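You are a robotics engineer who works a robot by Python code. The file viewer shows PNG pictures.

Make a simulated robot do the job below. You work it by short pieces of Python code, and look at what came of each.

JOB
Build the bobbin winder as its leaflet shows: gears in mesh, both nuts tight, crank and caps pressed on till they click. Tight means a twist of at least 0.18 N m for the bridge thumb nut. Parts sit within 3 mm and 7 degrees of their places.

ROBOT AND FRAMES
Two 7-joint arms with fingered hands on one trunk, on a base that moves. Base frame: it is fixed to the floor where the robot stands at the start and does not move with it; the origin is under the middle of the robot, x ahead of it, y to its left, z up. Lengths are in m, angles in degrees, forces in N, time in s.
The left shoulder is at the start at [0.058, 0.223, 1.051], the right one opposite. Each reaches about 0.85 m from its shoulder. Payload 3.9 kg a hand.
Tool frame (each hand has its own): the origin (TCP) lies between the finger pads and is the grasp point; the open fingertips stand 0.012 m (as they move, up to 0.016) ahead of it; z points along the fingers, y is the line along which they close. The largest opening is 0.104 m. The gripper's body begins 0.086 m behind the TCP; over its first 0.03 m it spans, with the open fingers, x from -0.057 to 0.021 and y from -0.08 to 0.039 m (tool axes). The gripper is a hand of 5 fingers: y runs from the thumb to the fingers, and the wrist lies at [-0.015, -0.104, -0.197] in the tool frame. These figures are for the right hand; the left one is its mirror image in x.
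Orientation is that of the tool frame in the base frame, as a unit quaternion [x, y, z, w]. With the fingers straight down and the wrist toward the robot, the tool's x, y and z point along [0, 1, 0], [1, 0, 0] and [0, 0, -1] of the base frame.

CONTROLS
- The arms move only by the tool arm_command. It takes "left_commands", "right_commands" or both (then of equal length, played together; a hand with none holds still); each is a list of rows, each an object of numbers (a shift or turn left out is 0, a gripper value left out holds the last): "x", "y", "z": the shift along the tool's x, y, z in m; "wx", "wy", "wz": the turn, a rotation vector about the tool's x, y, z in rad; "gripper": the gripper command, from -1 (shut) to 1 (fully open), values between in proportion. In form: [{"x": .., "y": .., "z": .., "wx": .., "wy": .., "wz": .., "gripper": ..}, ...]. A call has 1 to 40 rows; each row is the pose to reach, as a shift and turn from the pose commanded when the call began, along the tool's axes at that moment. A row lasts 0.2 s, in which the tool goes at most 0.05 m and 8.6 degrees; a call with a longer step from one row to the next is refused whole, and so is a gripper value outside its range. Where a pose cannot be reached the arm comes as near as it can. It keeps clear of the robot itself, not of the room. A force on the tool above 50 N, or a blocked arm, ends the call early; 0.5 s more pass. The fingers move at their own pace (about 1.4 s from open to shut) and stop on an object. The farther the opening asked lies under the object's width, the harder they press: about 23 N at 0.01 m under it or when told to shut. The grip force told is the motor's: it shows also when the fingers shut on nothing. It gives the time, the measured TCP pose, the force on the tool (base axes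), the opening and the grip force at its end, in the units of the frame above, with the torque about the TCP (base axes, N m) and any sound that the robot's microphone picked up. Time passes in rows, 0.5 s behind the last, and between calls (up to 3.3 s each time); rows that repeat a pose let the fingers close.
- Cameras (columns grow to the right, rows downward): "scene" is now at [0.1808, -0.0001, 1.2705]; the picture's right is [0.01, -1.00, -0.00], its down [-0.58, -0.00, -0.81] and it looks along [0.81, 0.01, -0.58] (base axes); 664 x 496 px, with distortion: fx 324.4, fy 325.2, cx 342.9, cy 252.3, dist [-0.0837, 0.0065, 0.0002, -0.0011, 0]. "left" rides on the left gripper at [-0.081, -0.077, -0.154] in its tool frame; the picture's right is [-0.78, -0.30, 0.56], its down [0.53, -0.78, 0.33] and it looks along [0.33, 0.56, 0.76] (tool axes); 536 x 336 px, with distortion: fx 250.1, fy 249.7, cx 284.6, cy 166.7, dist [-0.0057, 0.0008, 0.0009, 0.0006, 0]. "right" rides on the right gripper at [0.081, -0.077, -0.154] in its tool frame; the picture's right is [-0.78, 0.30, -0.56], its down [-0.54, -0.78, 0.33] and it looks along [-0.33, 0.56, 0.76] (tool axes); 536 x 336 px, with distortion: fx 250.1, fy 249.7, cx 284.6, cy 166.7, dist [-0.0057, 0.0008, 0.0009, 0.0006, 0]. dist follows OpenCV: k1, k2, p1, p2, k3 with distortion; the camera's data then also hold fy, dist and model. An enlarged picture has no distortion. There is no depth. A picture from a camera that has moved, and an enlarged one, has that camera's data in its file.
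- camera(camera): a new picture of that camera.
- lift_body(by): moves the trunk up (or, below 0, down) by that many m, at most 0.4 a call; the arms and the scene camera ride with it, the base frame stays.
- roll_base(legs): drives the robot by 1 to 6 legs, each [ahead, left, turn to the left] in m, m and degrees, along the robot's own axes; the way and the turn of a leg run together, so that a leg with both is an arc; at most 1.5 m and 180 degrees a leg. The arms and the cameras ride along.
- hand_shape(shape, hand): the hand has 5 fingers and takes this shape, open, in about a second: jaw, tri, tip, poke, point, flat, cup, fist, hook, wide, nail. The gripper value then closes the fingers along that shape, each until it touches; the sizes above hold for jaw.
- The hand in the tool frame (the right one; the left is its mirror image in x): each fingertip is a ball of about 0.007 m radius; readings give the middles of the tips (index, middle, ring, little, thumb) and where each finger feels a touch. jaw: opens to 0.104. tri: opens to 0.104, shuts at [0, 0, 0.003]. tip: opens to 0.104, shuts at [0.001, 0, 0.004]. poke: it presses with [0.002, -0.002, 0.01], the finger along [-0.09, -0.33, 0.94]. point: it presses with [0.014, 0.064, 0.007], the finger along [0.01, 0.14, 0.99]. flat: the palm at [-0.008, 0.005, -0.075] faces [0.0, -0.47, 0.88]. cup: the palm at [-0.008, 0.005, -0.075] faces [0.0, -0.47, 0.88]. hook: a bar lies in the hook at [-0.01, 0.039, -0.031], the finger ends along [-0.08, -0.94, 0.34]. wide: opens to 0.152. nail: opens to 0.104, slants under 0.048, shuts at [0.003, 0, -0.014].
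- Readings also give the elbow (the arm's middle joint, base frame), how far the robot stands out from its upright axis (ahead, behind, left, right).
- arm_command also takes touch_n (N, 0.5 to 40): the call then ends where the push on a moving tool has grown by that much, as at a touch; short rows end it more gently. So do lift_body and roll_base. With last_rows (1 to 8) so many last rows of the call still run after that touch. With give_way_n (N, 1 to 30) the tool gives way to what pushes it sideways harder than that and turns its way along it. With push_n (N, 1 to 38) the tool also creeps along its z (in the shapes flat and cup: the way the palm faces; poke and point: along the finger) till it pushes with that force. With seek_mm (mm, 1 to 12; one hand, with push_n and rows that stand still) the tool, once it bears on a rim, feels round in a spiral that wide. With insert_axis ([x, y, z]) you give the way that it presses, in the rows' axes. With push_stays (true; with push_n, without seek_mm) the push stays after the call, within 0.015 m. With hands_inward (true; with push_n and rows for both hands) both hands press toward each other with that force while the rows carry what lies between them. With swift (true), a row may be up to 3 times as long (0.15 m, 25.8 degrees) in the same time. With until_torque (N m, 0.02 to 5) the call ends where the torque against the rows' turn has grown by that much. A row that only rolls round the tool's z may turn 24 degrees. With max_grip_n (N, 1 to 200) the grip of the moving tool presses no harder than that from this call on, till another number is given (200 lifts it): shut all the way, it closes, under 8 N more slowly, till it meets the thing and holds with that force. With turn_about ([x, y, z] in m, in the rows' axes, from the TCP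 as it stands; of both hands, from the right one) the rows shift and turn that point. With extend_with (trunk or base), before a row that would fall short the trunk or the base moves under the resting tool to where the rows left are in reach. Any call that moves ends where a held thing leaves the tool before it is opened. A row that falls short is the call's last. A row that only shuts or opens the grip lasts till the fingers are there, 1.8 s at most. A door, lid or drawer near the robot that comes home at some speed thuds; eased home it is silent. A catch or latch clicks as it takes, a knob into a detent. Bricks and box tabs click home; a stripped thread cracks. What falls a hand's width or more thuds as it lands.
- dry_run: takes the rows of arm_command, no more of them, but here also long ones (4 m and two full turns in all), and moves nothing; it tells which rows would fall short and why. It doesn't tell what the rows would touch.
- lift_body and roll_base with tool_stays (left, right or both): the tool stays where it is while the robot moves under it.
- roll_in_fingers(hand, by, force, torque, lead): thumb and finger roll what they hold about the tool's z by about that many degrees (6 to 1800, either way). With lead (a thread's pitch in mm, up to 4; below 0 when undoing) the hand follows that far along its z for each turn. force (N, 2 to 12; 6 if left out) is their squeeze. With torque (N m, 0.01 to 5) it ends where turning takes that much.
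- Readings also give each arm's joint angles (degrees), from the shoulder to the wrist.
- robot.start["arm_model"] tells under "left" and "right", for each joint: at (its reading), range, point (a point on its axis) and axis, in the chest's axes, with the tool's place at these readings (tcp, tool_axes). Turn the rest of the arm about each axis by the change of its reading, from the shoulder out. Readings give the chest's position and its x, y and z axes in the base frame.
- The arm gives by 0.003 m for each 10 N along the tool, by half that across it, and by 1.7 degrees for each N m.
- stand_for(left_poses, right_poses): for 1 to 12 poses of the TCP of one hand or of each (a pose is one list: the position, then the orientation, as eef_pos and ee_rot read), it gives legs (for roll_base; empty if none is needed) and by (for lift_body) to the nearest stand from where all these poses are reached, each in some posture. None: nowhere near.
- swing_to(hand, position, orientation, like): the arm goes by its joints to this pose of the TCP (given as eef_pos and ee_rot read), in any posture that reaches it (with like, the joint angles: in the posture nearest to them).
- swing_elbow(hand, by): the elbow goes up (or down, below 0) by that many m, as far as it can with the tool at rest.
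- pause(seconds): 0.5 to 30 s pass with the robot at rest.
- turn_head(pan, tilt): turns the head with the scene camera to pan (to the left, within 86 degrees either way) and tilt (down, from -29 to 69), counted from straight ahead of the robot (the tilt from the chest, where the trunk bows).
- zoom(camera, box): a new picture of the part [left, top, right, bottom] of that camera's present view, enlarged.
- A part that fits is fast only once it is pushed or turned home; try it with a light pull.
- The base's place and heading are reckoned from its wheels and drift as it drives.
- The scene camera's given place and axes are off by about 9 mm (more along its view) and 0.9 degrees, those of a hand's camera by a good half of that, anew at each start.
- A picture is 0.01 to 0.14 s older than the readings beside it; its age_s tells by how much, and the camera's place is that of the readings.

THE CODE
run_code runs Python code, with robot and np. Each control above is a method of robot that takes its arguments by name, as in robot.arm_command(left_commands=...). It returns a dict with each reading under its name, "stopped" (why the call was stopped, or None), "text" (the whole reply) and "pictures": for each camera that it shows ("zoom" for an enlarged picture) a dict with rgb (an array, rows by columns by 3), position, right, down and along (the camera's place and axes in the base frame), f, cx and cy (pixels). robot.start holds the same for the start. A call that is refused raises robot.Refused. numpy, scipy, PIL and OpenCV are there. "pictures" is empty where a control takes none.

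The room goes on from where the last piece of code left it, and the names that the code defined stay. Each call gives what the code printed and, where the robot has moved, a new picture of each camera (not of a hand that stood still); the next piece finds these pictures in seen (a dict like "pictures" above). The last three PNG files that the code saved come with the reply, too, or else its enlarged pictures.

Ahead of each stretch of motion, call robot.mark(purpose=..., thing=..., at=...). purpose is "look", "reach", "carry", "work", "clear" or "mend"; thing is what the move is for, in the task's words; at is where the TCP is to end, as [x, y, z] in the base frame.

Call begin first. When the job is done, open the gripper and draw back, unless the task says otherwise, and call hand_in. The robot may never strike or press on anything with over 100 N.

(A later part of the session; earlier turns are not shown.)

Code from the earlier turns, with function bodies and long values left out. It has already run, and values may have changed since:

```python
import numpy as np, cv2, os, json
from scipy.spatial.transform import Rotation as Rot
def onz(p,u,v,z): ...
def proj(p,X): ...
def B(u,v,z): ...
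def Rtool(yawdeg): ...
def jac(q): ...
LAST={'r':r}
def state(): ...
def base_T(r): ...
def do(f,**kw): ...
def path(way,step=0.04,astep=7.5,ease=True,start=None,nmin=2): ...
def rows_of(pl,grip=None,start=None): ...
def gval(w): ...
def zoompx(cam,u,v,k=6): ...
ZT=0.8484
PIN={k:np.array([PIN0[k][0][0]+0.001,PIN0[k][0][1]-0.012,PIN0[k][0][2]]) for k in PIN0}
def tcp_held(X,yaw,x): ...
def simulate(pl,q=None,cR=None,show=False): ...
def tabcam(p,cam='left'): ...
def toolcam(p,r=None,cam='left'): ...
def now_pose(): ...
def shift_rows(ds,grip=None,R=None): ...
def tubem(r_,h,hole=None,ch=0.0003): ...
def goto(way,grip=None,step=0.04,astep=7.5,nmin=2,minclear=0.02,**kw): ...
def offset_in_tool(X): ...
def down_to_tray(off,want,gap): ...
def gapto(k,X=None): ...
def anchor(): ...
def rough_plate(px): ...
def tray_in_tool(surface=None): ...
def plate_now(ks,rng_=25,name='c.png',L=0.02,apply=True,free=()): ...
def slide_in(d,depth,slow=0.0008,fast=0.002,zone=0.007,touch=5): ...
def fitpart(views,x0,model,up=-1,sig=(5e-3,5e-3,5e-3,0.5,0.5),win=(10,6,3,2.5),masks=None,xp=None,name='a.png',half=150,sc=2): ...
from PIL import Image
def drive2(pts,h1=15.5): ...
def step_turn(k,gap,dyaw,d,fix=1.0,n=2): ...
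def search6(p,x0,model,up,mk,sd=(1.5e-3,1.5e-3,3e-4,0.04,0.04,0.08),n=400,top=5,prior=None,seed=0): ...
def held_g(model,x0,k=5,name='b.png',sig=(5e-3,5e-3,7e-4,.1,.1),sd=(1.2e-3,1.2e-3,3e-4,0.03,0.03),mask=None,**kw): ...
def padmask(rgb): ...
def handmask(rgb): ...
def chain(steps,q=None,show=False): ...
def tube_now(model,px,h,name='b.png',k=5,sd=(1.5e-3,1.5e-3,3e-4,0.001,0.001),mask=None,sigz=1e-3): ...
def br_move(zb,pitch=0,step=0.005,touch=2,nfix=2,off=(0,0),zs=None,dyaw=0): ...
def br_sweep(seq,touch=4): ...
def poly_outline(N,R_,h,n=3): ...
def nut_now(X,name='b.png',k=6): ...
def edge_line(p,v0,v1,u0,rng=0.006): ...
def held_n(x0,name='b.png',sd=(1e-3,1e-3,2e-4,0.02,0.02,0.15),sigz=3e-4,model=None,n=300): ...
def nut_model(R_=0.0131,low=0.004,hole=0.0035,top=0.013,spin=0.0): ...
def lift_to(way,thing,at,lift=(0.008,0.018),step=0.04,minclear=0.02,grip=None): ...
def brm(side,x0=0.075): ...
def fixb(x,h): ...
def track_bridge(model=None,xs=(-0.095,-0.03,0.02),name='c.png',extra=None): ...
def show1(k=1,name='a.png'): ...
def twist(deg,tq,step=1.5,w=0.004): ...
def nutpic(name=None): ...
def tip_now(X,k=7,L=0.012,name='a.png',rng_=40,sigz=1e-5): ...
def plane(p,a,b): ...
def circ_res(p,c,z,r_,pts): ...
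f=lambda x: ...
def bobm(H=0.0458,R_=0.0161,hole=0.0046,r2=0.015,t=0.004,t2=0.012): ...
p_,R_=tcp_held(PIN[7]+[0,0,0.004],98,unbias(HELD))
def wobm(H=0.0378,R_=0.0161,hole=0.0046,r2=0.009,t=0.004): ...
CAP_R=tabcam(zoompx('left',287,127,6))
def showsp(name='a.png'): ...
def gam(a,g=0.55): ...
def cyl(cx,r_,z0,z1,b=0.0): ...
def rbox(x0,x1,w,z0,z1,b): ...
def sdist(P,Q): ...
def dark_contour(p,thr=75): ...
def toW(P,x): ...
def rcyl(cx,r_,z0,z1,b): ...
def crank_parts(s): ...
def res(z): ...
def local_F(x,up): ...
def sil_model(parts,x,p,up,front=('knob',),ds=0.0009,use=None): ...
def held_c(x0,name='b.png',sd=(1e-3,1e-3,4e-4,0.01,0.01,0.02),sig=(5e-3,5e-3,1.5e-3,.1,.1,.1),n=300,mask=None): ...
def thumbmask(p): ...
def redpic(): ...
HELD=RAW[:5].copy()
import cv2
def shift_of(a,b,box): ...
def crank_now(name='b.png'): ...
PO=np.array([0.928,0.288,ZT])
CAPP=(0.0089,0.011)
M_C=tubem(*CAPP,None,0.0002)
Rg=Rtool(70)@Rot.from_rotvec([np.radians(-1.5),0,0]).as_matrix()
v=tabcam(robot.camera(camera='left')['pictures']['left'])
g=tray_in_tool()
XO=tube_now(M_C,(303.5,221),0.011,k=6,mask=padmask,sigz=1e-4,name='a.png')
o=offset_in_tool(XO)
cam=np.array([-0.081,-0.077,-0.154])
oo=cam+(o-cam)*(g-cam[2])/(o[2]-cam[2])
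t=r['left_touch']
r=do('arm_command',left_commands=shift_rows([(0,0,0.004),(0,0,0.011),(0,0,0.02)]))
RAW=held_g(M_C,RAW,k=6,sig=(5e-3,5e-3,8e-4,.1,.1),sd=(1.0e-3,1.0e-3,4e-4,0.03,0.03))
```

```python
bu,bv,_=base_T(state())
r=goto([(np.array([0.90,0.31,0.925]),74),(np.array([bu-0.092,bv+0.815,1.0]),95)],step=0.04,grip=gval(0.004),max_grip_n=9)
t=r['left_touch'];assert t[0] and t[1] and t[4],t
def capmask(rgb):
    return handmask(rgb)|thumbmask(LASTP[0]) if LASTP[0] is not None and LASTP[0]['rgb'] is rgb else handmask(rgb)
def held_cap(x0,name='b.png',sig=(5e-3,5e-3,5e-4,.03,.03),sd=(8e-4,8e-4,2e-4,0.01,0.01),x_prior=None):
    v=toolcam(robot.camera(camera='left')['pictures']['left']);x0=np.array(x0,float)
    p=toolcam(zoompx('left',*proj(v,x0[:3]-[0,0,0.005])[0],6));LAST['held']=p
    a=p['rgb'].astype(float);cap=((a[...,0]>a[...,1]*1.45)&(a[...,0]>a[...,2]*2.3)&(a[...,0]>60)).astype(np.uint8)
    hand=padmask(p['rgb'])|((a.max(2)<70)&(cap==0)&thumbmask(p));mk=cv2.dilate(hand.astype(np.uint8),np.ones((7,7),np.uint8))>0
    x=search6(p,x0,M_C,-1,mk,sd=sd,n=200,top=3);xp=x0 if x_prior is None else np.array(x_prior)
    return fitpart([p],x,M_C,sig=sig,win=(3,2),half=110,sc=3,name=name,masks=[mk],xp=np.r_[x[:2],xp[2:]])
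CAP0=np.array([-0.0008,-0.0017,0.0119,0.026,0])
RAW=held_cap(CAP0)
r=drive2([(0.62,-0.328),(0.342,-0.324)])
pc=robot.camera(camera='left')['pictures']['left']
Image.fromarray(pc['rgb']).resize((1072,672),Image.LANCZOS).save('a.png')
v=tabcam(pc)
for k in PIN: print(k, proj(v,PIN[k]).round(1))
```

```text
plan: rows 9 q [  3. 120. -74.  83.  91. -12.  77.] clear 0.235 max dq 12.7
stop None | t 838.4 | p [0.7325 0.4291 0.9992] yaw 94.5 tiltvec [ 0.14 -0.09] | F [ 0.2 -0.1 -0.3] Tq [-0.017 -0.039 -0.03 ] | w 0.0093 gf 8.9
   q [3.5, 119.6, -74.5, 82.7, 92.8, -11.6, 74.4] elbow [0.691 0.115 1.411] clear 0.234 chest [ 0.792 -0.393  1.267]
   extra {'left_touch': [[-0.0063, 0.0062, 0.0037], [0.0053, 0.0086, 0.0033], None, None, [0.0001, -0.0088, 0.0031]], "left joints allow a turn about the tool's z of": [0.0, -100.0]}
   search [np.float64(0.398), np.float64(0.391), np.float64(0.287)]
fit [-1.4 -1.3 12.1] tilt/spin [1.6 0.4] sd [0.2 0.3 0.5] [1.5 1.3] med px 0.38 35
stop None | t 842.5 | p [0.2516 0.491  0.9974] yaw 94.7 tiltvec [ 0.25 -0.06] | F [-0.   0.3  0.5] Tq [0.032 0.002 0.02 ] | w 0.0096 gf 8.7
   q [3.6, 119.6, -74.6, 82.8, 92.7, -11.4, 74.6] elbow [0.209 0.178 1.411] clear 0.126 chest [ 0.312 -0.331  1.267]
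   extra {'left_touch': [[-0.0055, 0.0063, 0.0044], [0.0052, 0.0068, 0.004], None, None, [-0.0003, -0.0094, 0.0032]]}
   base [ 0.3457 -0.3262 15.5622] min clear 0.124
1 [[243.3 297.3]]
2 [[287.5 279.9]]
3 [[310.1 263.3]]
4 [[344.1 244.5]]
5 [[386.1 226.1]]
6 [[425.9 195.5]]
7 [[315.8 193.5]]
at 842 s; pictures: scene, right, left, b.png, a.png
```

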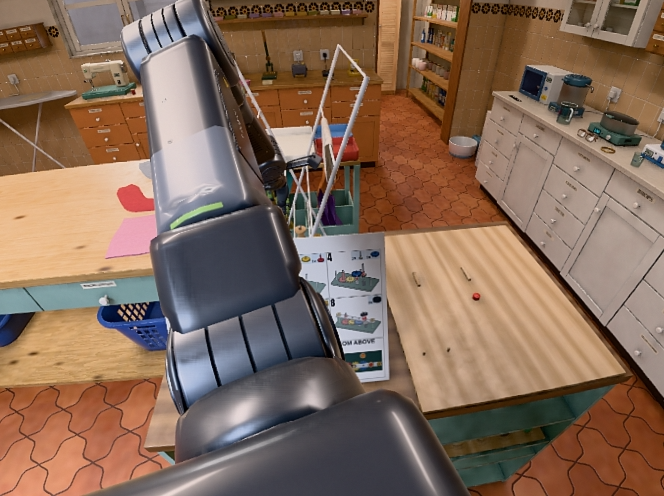

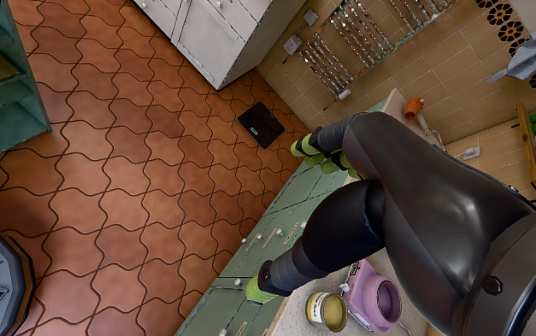

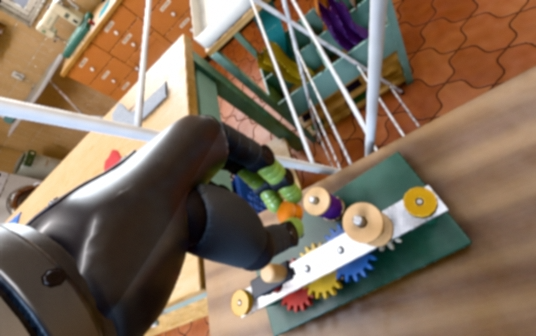

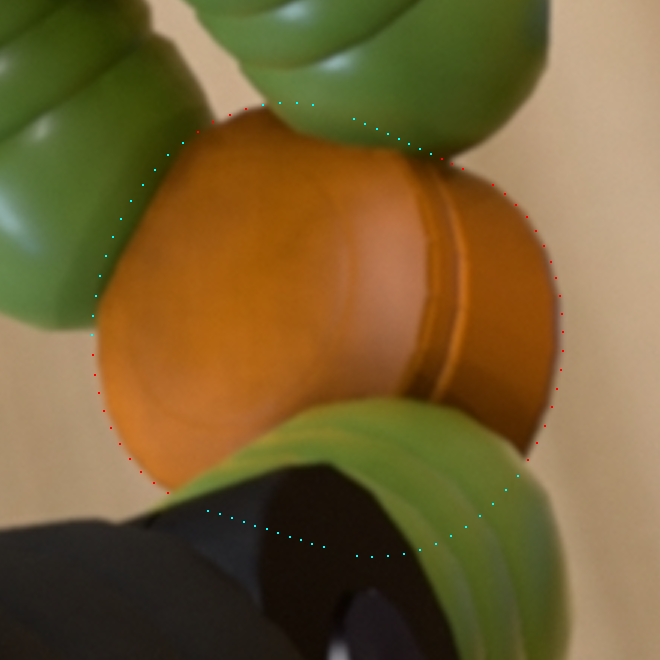

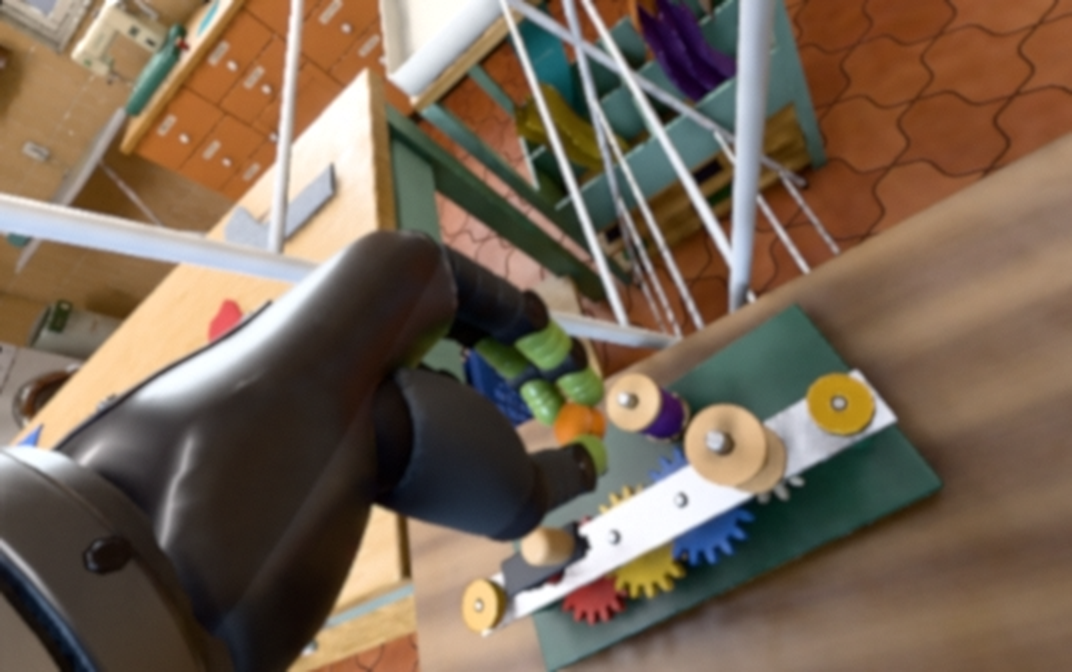

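```python
rough_plate({6:(419.5,202),1:(239.5,302.5),7:(313,199.5)})
x=plate_now([1,3,4,6,7],L=0.001,rng_=15,name=None)
anchor()
RAW=held_cap(RAW,x_prior=CAP0,name=None);HELD=RAW.copy()
d=gapto(7)
p_,R_=tcp_held(PIN[7]+[0,0,0.005],95,HELD)
r=goto([(p_+[0.0,-0.005,0.032],R_),(p_,R_)],step=0.02,nmin=3)
v=tabcam(robot.camera(camera='left')['pictures']['left'])
for k in (1,3,4,6,7): print(k, proj(v,PIN[k]).round(1))
RAW=held_cap(RAW,x_prior=CAP0);HELD=RAW.copy()
d=gapto(7)
```

```text
rough [0.232  0.4656] 6.893004926150511
   plate [0.2322 0.4658 0.9111] row 7.24 tilt [0.02 0.08] moved [0.2 0.2 1.2] resid [ 0.2 -0.   1.  -0.2 -1.1  4.4 -0.3 -0.   0.5 -1.3  1.4  0.6  0.1  0.5] BAD FIT
Traceback (most recent call last):
  File "code350", line 2, in <module>
    x=plate_now([1,3,4,6,7],L=0.001,rng_=15,name=None)
  File "code121", line 39, in plate_now
    LAST['plateobs']=ob;assert ok
                               ^^
AssertionError
at 842 s; pictures: 2323_zoom.png, 2324_zoom.png, 2325_zoom.png
```

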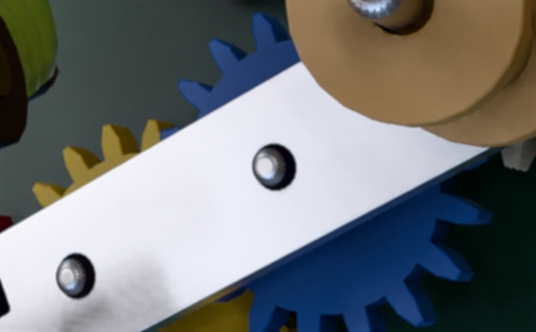

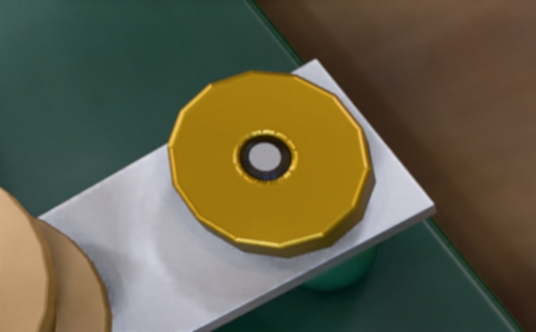

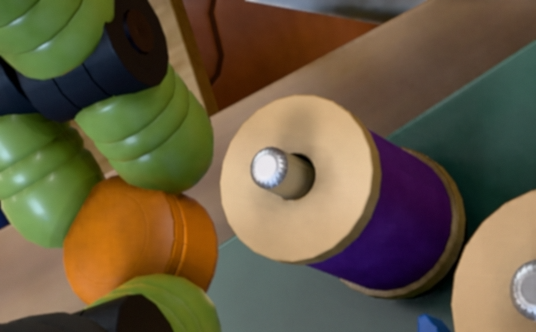

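```python
x=plate_now([1,3,6,7],L=0.001,rng_=15,name=None)
anchor()
RAW=held_cap(RAW,x_prior=CAP0,name=None);HELD=RAW.copy()
d=gapto(7)
p_,R_=tcp_held(PIN[7]+[0,0,0.005],95,HELD)
r=goto([(p_+[0.0,-0.005,0.032],R_),(p_,R_)],step=0.02,nmin=3)
v=tabcam(robot.camera(camera='left')['pictures']['left'])
for k in (1,3,4,6,7): print(k, proj(v,PIN[k]).round(1))
RAW=held_cap(RAW,x_prior=CAP0);HELD=RAW.copy()
d=gapto(7)
```

```text
plate [0.2321 0.4657 0.9112] row 7.21 tilt [-0.    0.01] moved [0.1 0.1 1.3] resid [-0.   0.1  0.6  0.2 -0.5  0.4  0.2 -1.   1.6  0.6 -0.   0.1] 
   reframed: base [ 0.3471 -0.324  15.1538] tcp [0.2588 0.4938 0.9974]
   search [np.float64(0.388), np.float64(0.372), np.float64(0.371)]
fit [-1.4 -1.5 12.1] tilt/spin [1.6 0. ] sd [0.2 0.3 0.5] [1.5 1.3] med px 0.31 32
   pin - part (mm) [ -8.83  35.46 -66.83] lean [-0.3  1.7]
   plan: rows 6 q [  0. 107. -72.  70.  86. -11.  79.] clear 0.108 max dq 4.1
stop None | t 844.1 | p [0.2503 0.5286 0.9368] yaw 94.9 tiltvec [0.16 1.33] | F [-0.5  0.9 -0.3] Tq [ 0.02  -0.024  0.02 ] | w 0.0096 gf 9.2
   q [2.3, 107.0, -73.5, 69.1, 89.0, -10.6, 75.6] elbow [0.215 0.203 1.348] clear 0.107 chest [ 0.314 -0.328  1.267]
   extra {'left_touch': [[-0.0054, 0.0059, 0.0042], [0.0062, 0.008, 0.0042], None, None, [0.0004, -0.009, 0.0032]], "left joints allow a turn about the tool's z of": [0.0, -80.0]}
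1 [[199.3 351.5]]
3 [[286.3 311.6]]
4 [[332.  289.3]]
6 [[451.4 227.5]]
7 [[296.5 215. ]]
   search [np.float64(0.374), np.float64(0.374), np.float64(0.374)]
fit [-1.4 -1.4 12.1] tilt/spin [1.5 0.1] sd [0.2 0.3 0.5] [1.5 1.3] med px 0.45 32
   pin - part (mm) [ 0.03  0.46 -4.71] lean [-0.2  0.2]
at 844 s; pictures: scene, left, b.png
```

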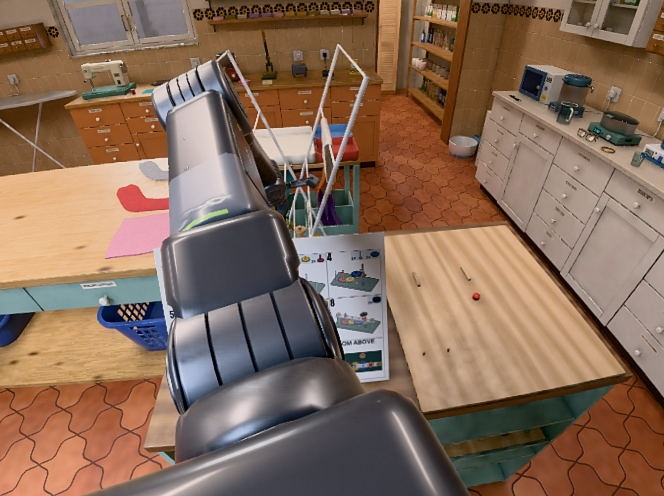

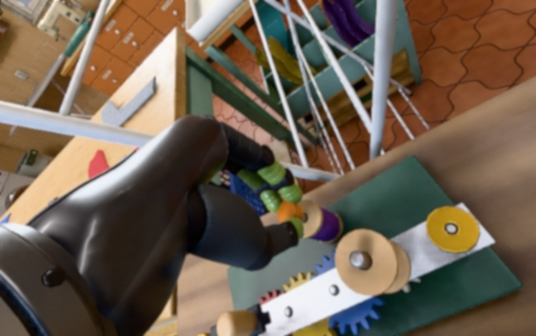

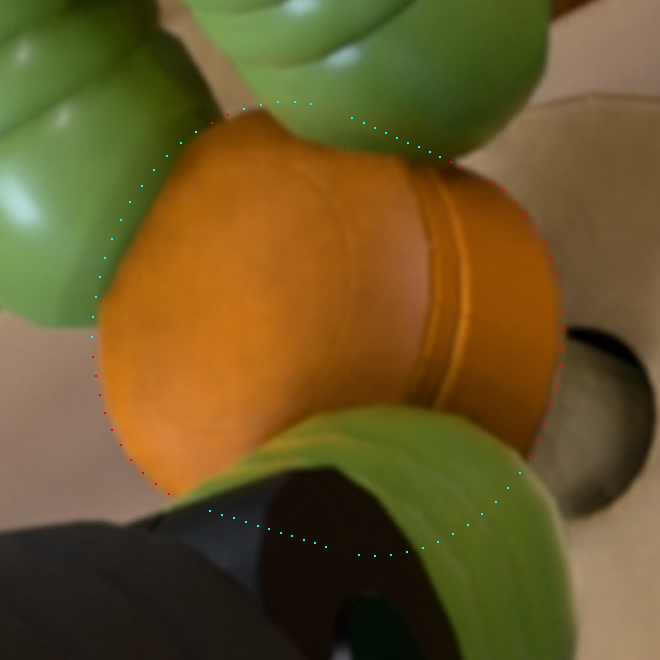

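```python
def reg(ks):
    try: return plate_now(ks,L=0.001,rng_=15,name=None)
    except AssertionError: return plate_now([k for k in ks if k!=4],L=0.001,rng_=15,name=None)
reg([3,4,6]);d=gapto(7)
r=step_turn(7,0.002,0,d,fix=0.0)
reg([3,4,6]);RAW=held_cap(RAW,x_prior=CAP0,name=None);HELD=RAW.copy();d=gapto(7)
assert np.hypot(*d[:2])<0.002
z0=now_pose()[0][2]
r=slide_in(d*[0.8,0.8,1],0.0105,zone=0.005,fast=0.0012,touch=3.0)
print('sank',(z0-now_pose()[0][2])*1e3, r['left_fingertips'])
reg([3,4,6]);RAW=held_cap(RAW,x_prior=CAP0);HELD=RAW.copy();d=gapto(7)
```

```text
plate [0.2388 0.4683 0.9109] row 6.80 tilt [0.   0.01] moved [-0.4 -0.4 -0.2] resid [ 0.1 -0.2  0.1  0.1 -0.1  0.   1.3  0.   0.   0.1] 
   pin - part (mm) [-0.33  0.02 -4.94] lean [-0.2  0.2]
stop None | t 845.0 | p [0.2497 0.528  0.9335] yaw 94.9 tiltvec [0.05 1.31] | F [-0.4  0.5 -0.2] Tq [-0.002 -0.022  0.01 ] | w 0.0096 gf 9.2
   q [1.9, 106.7, -73.2, 69.1, 87.7, -10.6, 77.0] elbow [0.213 0.207 1.34 ] clear 0.105 chest [ 0.314 -0.328  1.267]
   extra {'left_touch': [[-0.006, 0.0056, 0.0044], [0.0068, 0.0079, 0.0043], None, None, [-0.0001, -0.0086, 0.0032]], "left joints allow a turn about the tool's z of": [0.0, -80.0]}
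   plate [0.2387 0.4674 0.9105] row 6.89 tilt [0. 0.] moved [-0.2 -0.9 -0.5] resid [-0.  -0.2  0.2  0.2 -0.1  0.   0.7  0.2  0.   0. ] 
   search [np.float64(0.331), np.float64(0.33), np.float64(0.326)]
fit [-1.3 -2.7 12.1] tilt/spin [ 1.5 -0.2] sd [0.3 0.3 0.5] [1.5 1.6] med px 0.64 31
   pin - part (mm) [-0.75  1.81 -2.21] lean [-0.5  0.2]
stop stopped in row 13 (left hand): the force on the tool changed by as much as was asked; the commanded pose now lies on the row's line, as far along as the tool got | t 848.2 | p [0.2488 0.53   0.9245] yaw 94.9 tiltvec [0.05 1.31] | F [ 0.6 -1.5  0.3] Tq [-0.045 -0.05  -0.01 ] | w 0.0097 gf 8.8
   q [1.7, 105.1, -73.2, 67.5, 87.0, -10.3, 77.4] elbow [0.216 0.205 1.333] clear 0.101 chest [ 0.314 -0.329  1.267]
   extra {'left_touch': [[-0.0057, 0.0057, 0.0043], [0.0061, 0.006, 0.0037], None, None, [-0.0002, -0.0088, 0.0035]], "left joints allow a turn about the tool's z of": [0.0, -80.0], 'stopped in row 13 (left hand)': "the force on the tool changed by as much as was asked; the commanded pose now lies on the row's line, as far along as the tool got"}
sank 10.43771717823605 [[-0.009, 0.0092, 0.0034], [0.0084, 0.0108, 0.0038], [0.0247, -0.004, -0.0656], [0.037, -0.0047, -0.07], [-0.0003, -0.0151, 0.0032]]
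   plate [0.2376 0.4674 0.9099] row 6.83 tilt [-0.    0.01] moved [-1.1  0.  -0.6] resid [ 0.1  0.1 -0.2 -0.1  0.   0.   0.  -0.1 -0.   0. ] 
   search [np.float64(0.349), np.float64(0.329), np.float64(0.315)]
fit [-1.5 -3.2 11.9] tilt/spin [ 1.4 -0. ] sd [0.3 0.3 0.4] [1.6 1.5] med px 0.43 36
   pin - part (mm) [0.46 0.99 7.52] lean [-0.2  0.1]
at 848 s; pictures: scene, left, b.png
```

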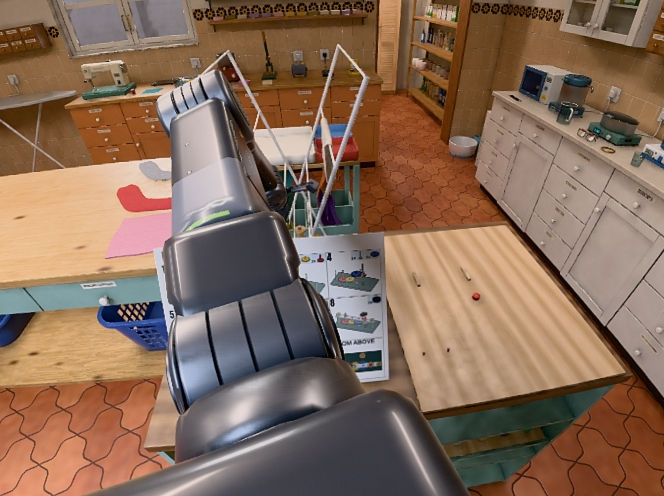

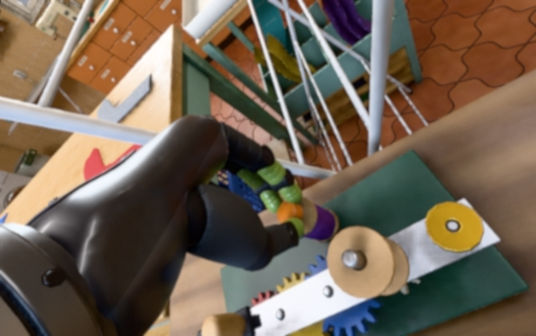

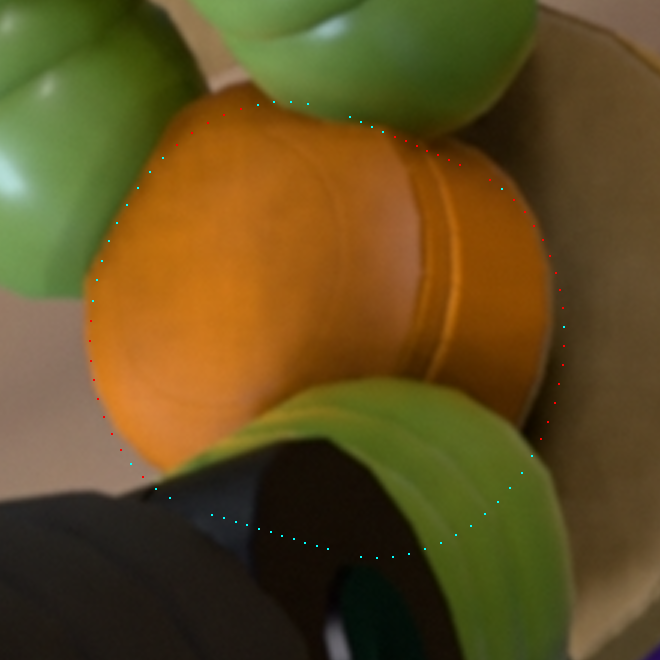

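```python
robot.mark(purpose='work',thing='orange cap',at=list(B(*(now_pose()[0]-[0,0,0.002]))))
z0=now_pose()[0][2]
r=do('arm_command',left_commands=shift_rows([(0,-0.0007,0)]*2+[(0,-0.0007,-0.0008*i) for i in range(1,11)],grip=-1.0),touch_n=15,max_grip_n=18)
print('sank',(z0-now_pose()[0][2])*1e3, r['left_fingertips']);print(r['text'][-200:])
v=toolcam(robot.camera(camera='left')['pictures']['left']);p=zoompx('left',*proj(v,np.array([0,0,0.012]))[0],6)
Image.fromarray(p['rgb']).resize((1072,672),Image.LANCZOS).save('a.png')
```

```text
stop None | t 850.8 | p [0.2504 0.529  0.9218] yaw 94.8 tiltvec [0.19 1.69] | F [ 1.6 -1.7  7.9] Tq [-0.028  0.043 -0.01 ] | w 0.0085 gf 18.3
   q [1.4, 104.5, -73.0, 67.2, 84.8, -10.1, 79.6] elbow [0.215 0.21  1.329] clear 0.098 chest [ 0.314 -0.33   1.268]
   extra {'left_touch': [[-0.0059, 0.0049, 0.0037], [0.0066, 0.0078, 0.0034], None, None, [-0.0006, -0.009, 0.0032]], "left joints allow a turn about the tool's z of": [0.0, -80.0]}
sank 1.1146992311645842 [[-0.0074, 0.009, 0.0044], [0.0094, 0.0105, 0.0034], [0.0247, -0.004, -0.0656], [0.037, -0.0047, -0.07], [-0.0003, -0.0134, 0.003]]
tands out: [0.407, 0.311, 0.898, 0.612]
chest position: [0.2951, -0.788, 1.2677]
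chest axes: [[0.9939, -0.1105, 0.0006], [0.1105, 0.9939, 0.0009], [-0.0007, -0.0008, 1.0]]
head pan, tilt: [68.0, 39.9]
at 851 s; pictures: scene, a.png
```

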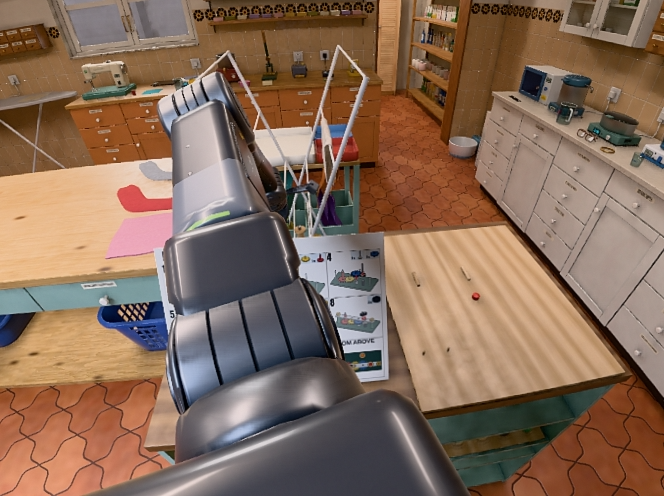

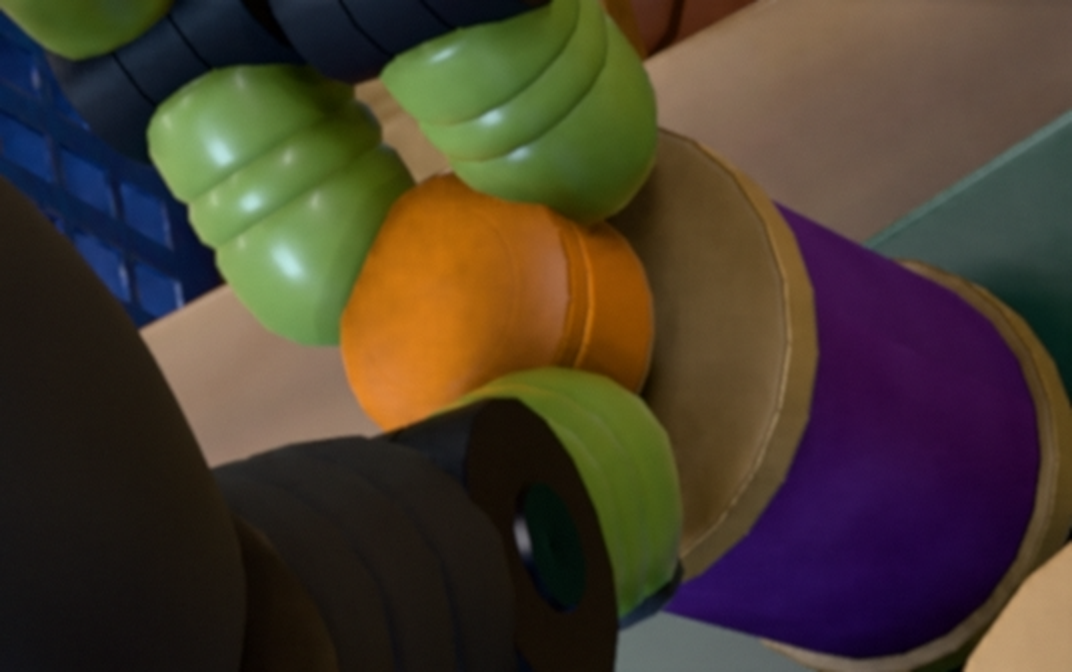

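```python
r=do('arm_command',left_commands=shift_rows([(0,0,-0.0009*i) for i in range(1,9)]),touch_n=8)
print('sank',(z0-now_pose()[0][2])*1e3, r['left_fingertips']);print(r['text'][-200:])
v=toolcam(robot.camera(camera='left')['pictures']['left']);p=zoompx('left',*proj(v,np.array([0,0,0.012]))[0],6)
Image.fromarray(p['rgb']).resize((1072,672),Image.LANCZOS).save('a.png')
```

```text
stop stopped in row 8 (left hand): the force on the tool changed by as much as was asked; the commanded pose now lies on the row's line, as far along as the tool got | t 853.2 | p [0.2489 0.529  0.9199] yaw 94.9 tiltvec [0.25 1.94] | F [ 0.4 -2.   3.9] Tq [-0.015  0.037  0.06 ] | w 0.0081 gf 18.1
   q [1.4, 104.4, -73.1, 67.5, 80.7, -10.0, 83.8] elbow [0.218 0.208 1.331] clear 0.097 chest [ 0.314 -0.33   1.268]
   extra {'left_touch': [[-0.0064, 0.0051, 0.0033], [0.0059, 0.0089, 0.003], None, None, [0.0007, -0.0093, 0.0021]], "left joints allow a turn about the tool's z of": [0.0, -80.0], 'heard': 'snap', 'stopped in row 8 (left hand)': "the force on the tool changed by as much as was asked; the commanded pose now lies on the row's line, as far along as the tool got"}
sank 3.8601344533095716 [[-0.0084, 0.0075, 0.0044], [0.0089, 0.0093, 0.0022], [0.0247, -0.004, -0.0656], [0.037, -0.0047, -0.07], [0.0005, -0.0133, 0.0025]]
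ead pan, tilt: [68.0, 39.9]
heard: snap
stopped in row 8 (left hand): the force on the tool changed by as much as was asked; the commanded pose now lies on the row's line, as far along as the tool got
at 853 s; pictures: scene, a.png
```

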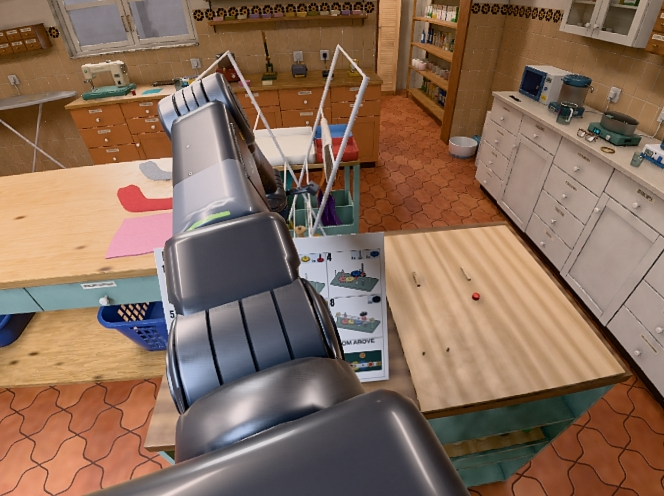

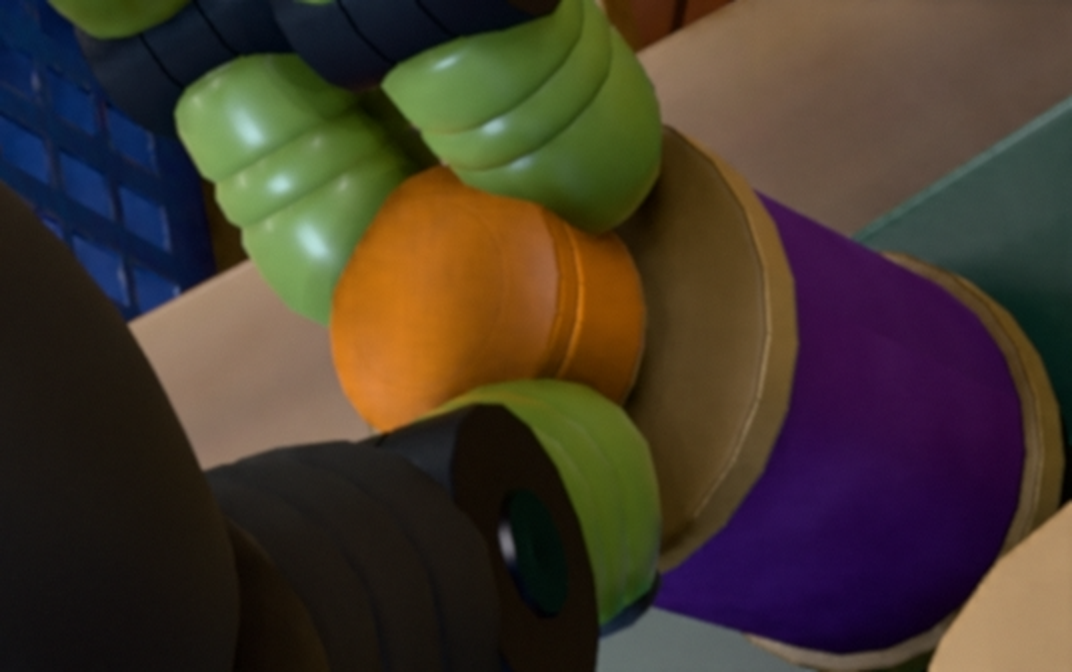

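```python
z1=now_pose()[0][2]
r=do('arm_command',left_commands=shift_rows([(0,0,h) for h in (0.002,0.004,0.0055,0.0068,0.0068,0.0068)]))
print('rose',(now_pose()[0][2]-z1)*1e3)
v=toolcam(robot.camera(camera='left')['pictures']['left']);p=zoompx('left',*proj(v,np.array([0,0,0.012]))[0],6)
Image.fromarray(p['rgb']).resize((1072,672),Image.LANCZOS).save('a.png')
```

```text
stop None | t 854.7 | p [0.2503 0.5283 0.9211] yaw 94.9 tiltvec [-0.09  1.39] | F [ 1.7 -0.8 -4.4] Tq [0.052 0.031 0.02 ] | w 0.0076 gf 17.6
   q [1.3, 104.9, -72.8, 68.0, 83.2, -10.6, 81.1] elbow [0.215 0.208 1.332] clear 0.098 chest [ 0.314 -0.329  1.267]
   extra {'left_mean force': [1.43, -2.26, -4.46], 'left_touch': [[-0.0054, 0.0069, 0.0026], [0.0052, 0.0078, 0.0026], None, None, [0.0013, -0.0097, 0.0013]], 'right_mean force': [0.05, -0.24, 0.02], "left joints allow a turn about the tool's z of": [0.0, -80.0]}
rose 0.6941470010930484
at 855 s; pictures: scene, a.png
```

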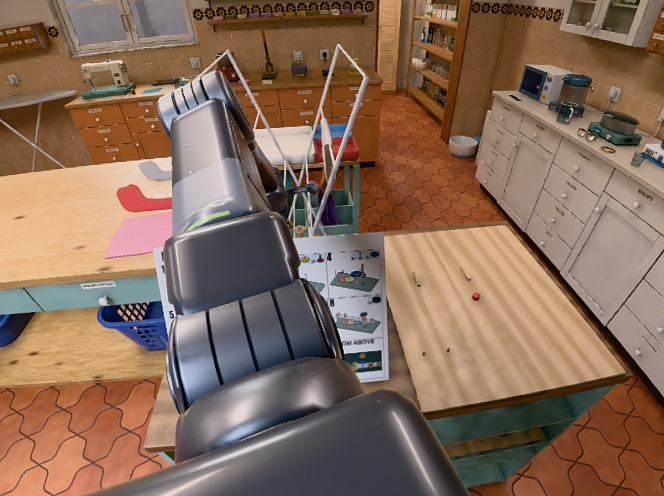

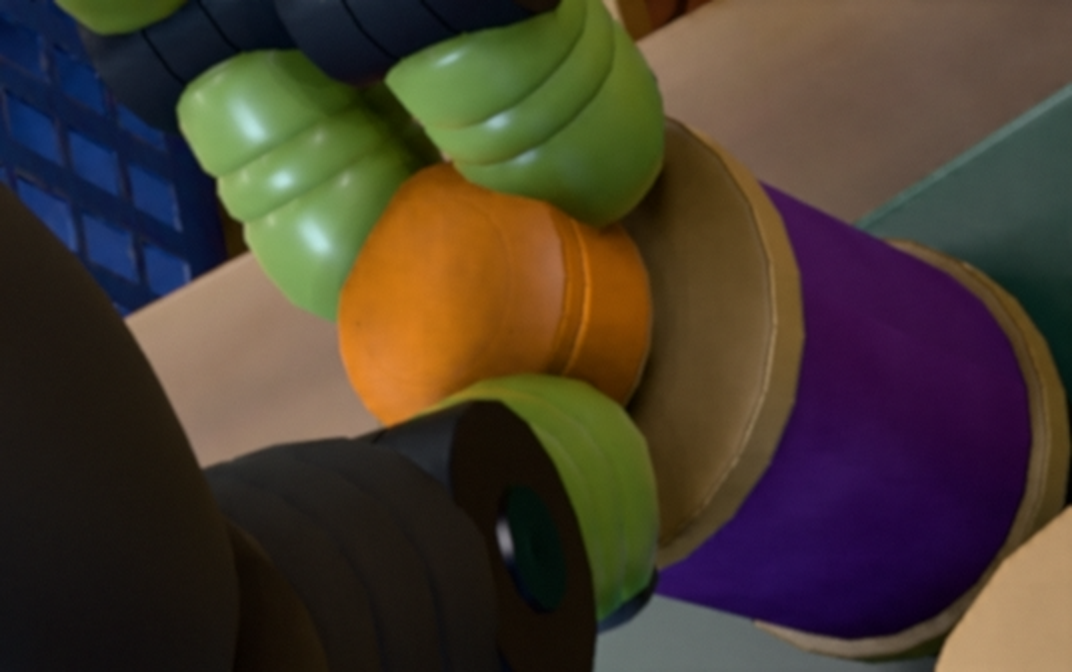

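```python
robot.mark(purpose='clear',thing='orange cap',at=list(B(0.25,0.49,1.0)))
st=now_pose();pl=[(st[0]+[0,0,-0.002],st[1])]*3+[(st[0]+[0,0,h],st[1]) for h in (0.006,0.02,0.038)];pl+=path([(np.array([0.25,0.52,0.985]),95),(np.array([0.25,0.487,1.002]),96)],start=pl[-1],step=0.03)
print(simulate(pl))
r=do('arm_command',left_commands=rows_of(pl,gval(0.032),start=st))
reg([1,3,6])
X7=tube_now(M_C,np.r_[PIN[7][:2],0.911],0.011,k=6,mask=padmask,sigz=3e-3,name='a.png');print(X7,PIN[7])
PR_=np.array([0.725,0.266,ZT])
for b,yaw in [((0.70,-0.37),72),((0.72,-0.38),80)]:
    print('---',b,yaw)
    chain([('b',(0.6,-0.33,15.5)),('b',(b[0],b[1],15.5)),
       ('a',[(np.r_[PR_[:2],0.89],yaw)]),('a',[(np.r_[PR_[:2],0.86],yaw)]),('a',[(np.r_[PR_[:2],0.89],yaw),(np.array([b[0]-0.10,b[1]+0.795,1.0]),97)]),
       ('b',(0.6,-0.33,15.5)),('b',(0.40,-0.322,15.5)),('a',[(np.r_[PIN[5][:2],0.985],97)]),('a',[(np.r_[PIN[5][:2],0.965],97)])])
```

```text
(array([  0.0785, 121.6926, -74.968 ,  85.3297,  87.4151,  -9.5144,  83.7668]), 0.097, np.float64(8.1))
stop None | t 857.6 | p [0.2474 0.4868 1.0044] yaw 95.9 tiltvec [0.11 0.5 ] | F [0.  0.8 0.2] Tq [-0.037 -0.015  0.01 ] | w 0.0328 gf 0.1
   q [-0.3, 122.1, -75.5, 85.5, 85.5, -8.4, 86.1] elbow [0.228 0.176 1.424] clear 0.124 chest [ 0.313 -0.328  1.266]
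   extra {"left joints allow a turn about the tool's z of": [0.0, -100.0]}
   plate [0.2386 0.4677 0.9098] row 6.87 tilt [0.03 0.01] moved [ 1.1  0.3 -0.2] resid [-0.2 -0.7  0.3  2.4 -0.1 -0.3 -0.2  0.1  0.2  0.1] 
   search [np.float64(0.97), np.float64(0.97)]
fit [252.  528.3 910.3] tilt/spin [ 0. -0.] sd [0.4 0.5 1. ] [0.1 0.1] med px 0.24 82
[0.252  0.5283 0.9103] [0.2525 0.5281 0.9198]
--- (0.7, -0.37) 72
  drive [ 0.6  -0.33 15.5 ] tcp [0.497 0.48  1.004] 96 clear 0.119
  drive [ 0.7  -0.37 15.5 ] tcp [0.597 0.44  1.004] 96 clear 0.117
  arm rows 9 q [ 35. 109. -91. 116.  16. -39. 122.] elbow [0.51 0.14 1.34] clear 0.115 margin 28 dq 15.1
  arm rows 2 q [ 35. 104. -94. 113.  11. -39. 126.] elbow [0.52 0.15 1.32] clear 0.114 margin 31 dq 2.5
  arm rows 9 q [ 18. 121. -80.  90.  73. -20.  89.] elbow [0.52 0.12 1.41] clear 0.121 margin 26 dq 9.5
  drive [ 0.6  -0.33 15.5 ] tcp [0.5   0.465 1.   ] 97 clear 0.106
  drive [ 0.4   -0.322 15.5  ] tcp [0.3   0.473 1.   ] 97 clear 0.105
  arm rows 2 q [ 18. 119. -80.  89.  70. -20.  92.] elbow [0.22 0.17 1.4 ] clear 0.105 margin 28 dq 1.7
  arm rows 2 q [ 20. 116. -82.  88.  65. -21.  96.] elbow [0.22 0.18 1.39] clear 0.093 margin 31 dq 2.7
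--- (0.72, -0.38) 80
  drive [ 0.6  -0.33 15.5 ] tcp [0.497 0.48  1.004] 96 clear 0.119
  drive [ 0.72 -0.38 15.5 ] tcp [0.617 0.43  1.004] 96 clear 0.117
  arm rows 8 q [ 33. 110. -90. 115.  19. -41. 126.] elbow [0.53 0.13 1.34] clear 0.131 margin 29 dq 15.5
  arm rows 2 q [ 33. 105. -93. 112.  14. -42. 131.] elbow [0.54 0.14 1.32] clear 0.132 margin 32 dq 2.3
  arm rows 9 q [ 14. 122. -79.  90.  74. -18.  90.] elbow [0.55 0.11 1.42] clear 0.135 margin 25 dq 9.7
  drive [ 0.6  -0.33 15.5 ] tcp [0.5   0.465 1.   ] 97 clear 0.106
  drive [ 0.4   -0.322 15.5  ] tcp [0.3   0.473 1.   ] 97 clear 0.105
  arm rows 2 q [ 15. 119. -79.  89.  70. -19.  93.] elbow [0.23 0.18 1.4 ] clear 0.105 margin 28 dq 1.8
  arm rows 2 q [ 17. 116. -81.  88.  65. -19.  98.] elbow [0.23 0.18 1.39] clear 0.094 margin 31 dq 2.8
at 858 s; pictures: scene, left, a.png
```

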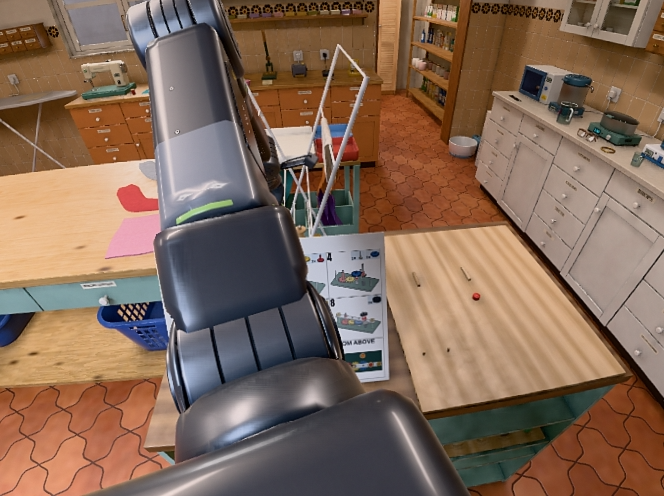

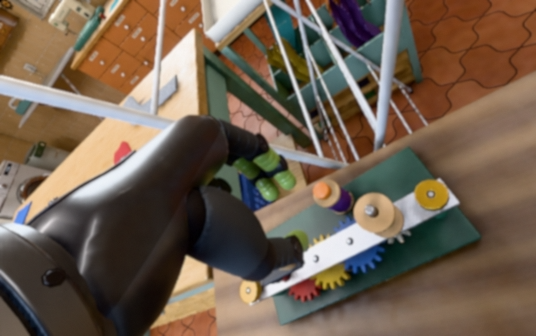

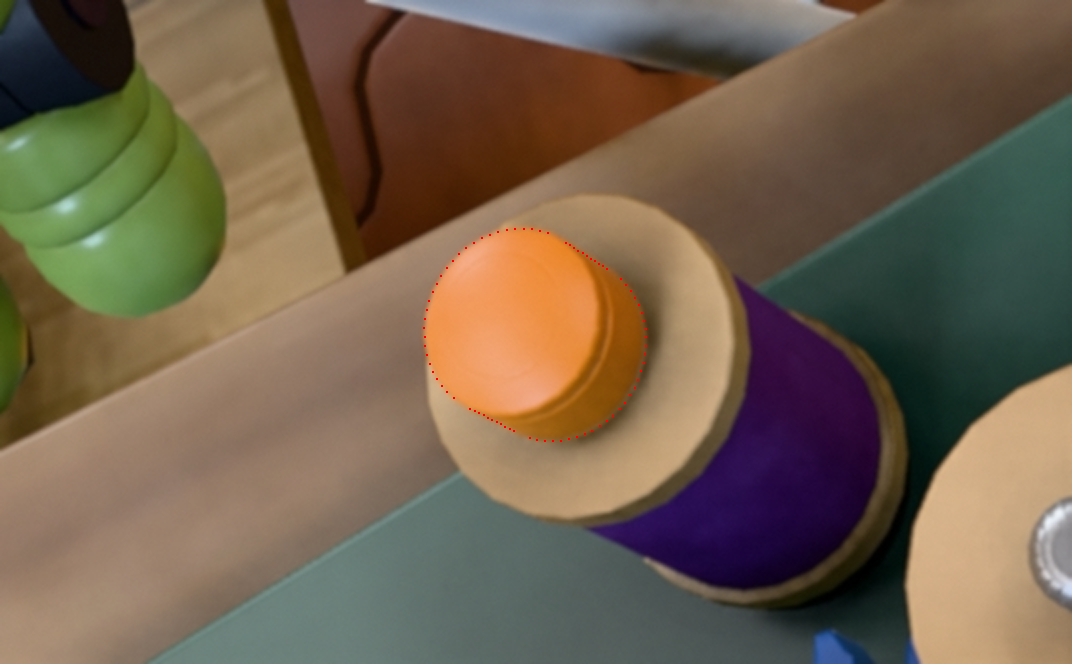

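```python
robot.mark(purpose='reach',thing='red cap',at=list(B(PR_[0],PR_[1],0.860)))
r=drive2([(0.6,-0.332),(0.72,-0.38)])
Rg=Rtool(80)@Rot.from_rotvec([np.radians(-1.5),0,0]).as_matrix()
r=goto([(np.r_[PR_[0]-0.008,PR_[1]+0.012,0.925],82),(np.r_[PR_[:2],0.888],Rg)],grip=gval(0.032))
v=tabcam(robot.camera(camera='left')['pictures']['left']);print(proj(v,PR_+[0,0,0.011]))
```

```text
stop None | t 860.9 | p [0.6108 0.4306 1.0053] yaw 96.8 tiltvec [0.39 0.33] | F [ 0.8 -0.  -0.2] Tq [-0.004  0.063  0.02 ] | w 0.0328 gf 0.1
   q [0.0, 122.0, -75.7, 85.3, 88.0, -8.3, 83.6] elbow [0.592 0.117 1.426] clear 0.137 chest [ 0.689 -0.386  1.267]
   base [ 0.7199 -0.3777 16.1538] min clear 0.117
   plan: rows 9 q [ 31. 109. -89. 116.  15. -43. 130.] clear 0.135 max dq 17.4
stop None | t 863.1 | p [0.7269 0.2669 0.8888] yaw 79.9 tiltvec [0.32 1.41] | F [-1.1 -0.3 -1.3] Tq [ 0.02  -0.024  0.   ] | w 0.0328 gf 0.1
   q [31.9, 108.7, -89.7, 115.5, 16.0, -42.4, 128.8] elbow [0.534 0.133 1.34 ] clear 0.142 chest [ 0.688 -0.385  1.266]
   extra {"left joints allow a turn about the tool's z of": [360.0, -100.0]}
[[302.2177 218.8647]]
at 863 s; pictures: scene, right, left
```

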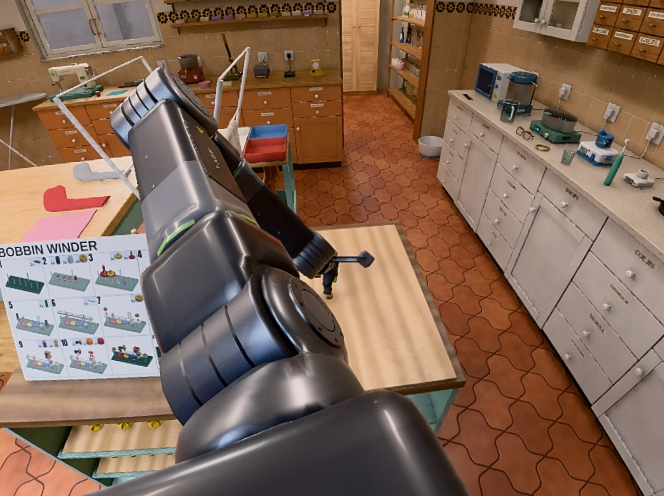

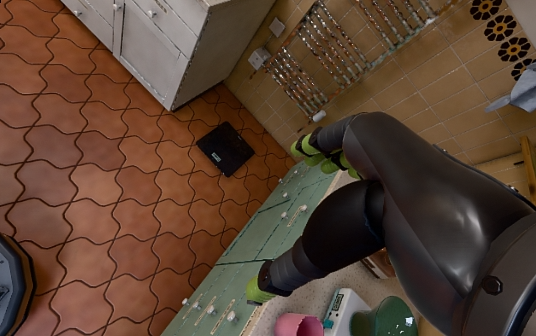

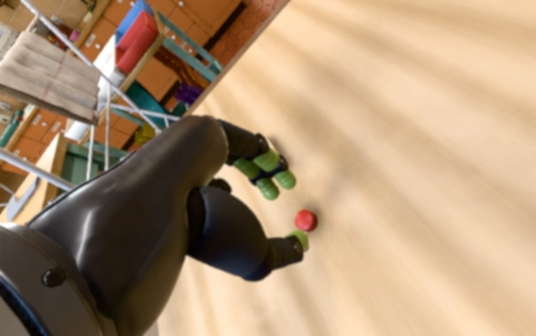

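```python
ZS=[];g=tray_in_tool()
XR=tube_now(M_C,(304.5,219),0.011,k=6,mask=padmask,sigz=1e-4,name='a.png');o=offset_in_tool(XR);print(XR,o*1e3,g)
c0=np.array([0.7231,0.2651,ZT]);p0,R0=now_pose()
for px in ((262,190),(290,145)):
    s=onz(CAP_R,px[0]/2,px[1]/2,ZT);print('stick rel cap',((s-c0)*1e3).round(0),'tool',(R0.T@(s-c0)*1e3).round(0))
```

```text
search [np.float64(0.973), np.float64(0.973)]
fit [725.3 265.  848.4] tilt/spin [ 0. -0.] sd [0.1 0.1 0.1] [0.1 0.1] med px 0.23 82
[0.7253 0.265  0.8484] [ 0.6735 -2.0434 41.1021] 0.04076833877687047
stick rel cap [ 4. 61.  0.] tool [ 7. 61.  1.]
stick rel cap [11. 60.  0.] tool [-0. 61.  1.]
at 863 s; pictures: a.png
```

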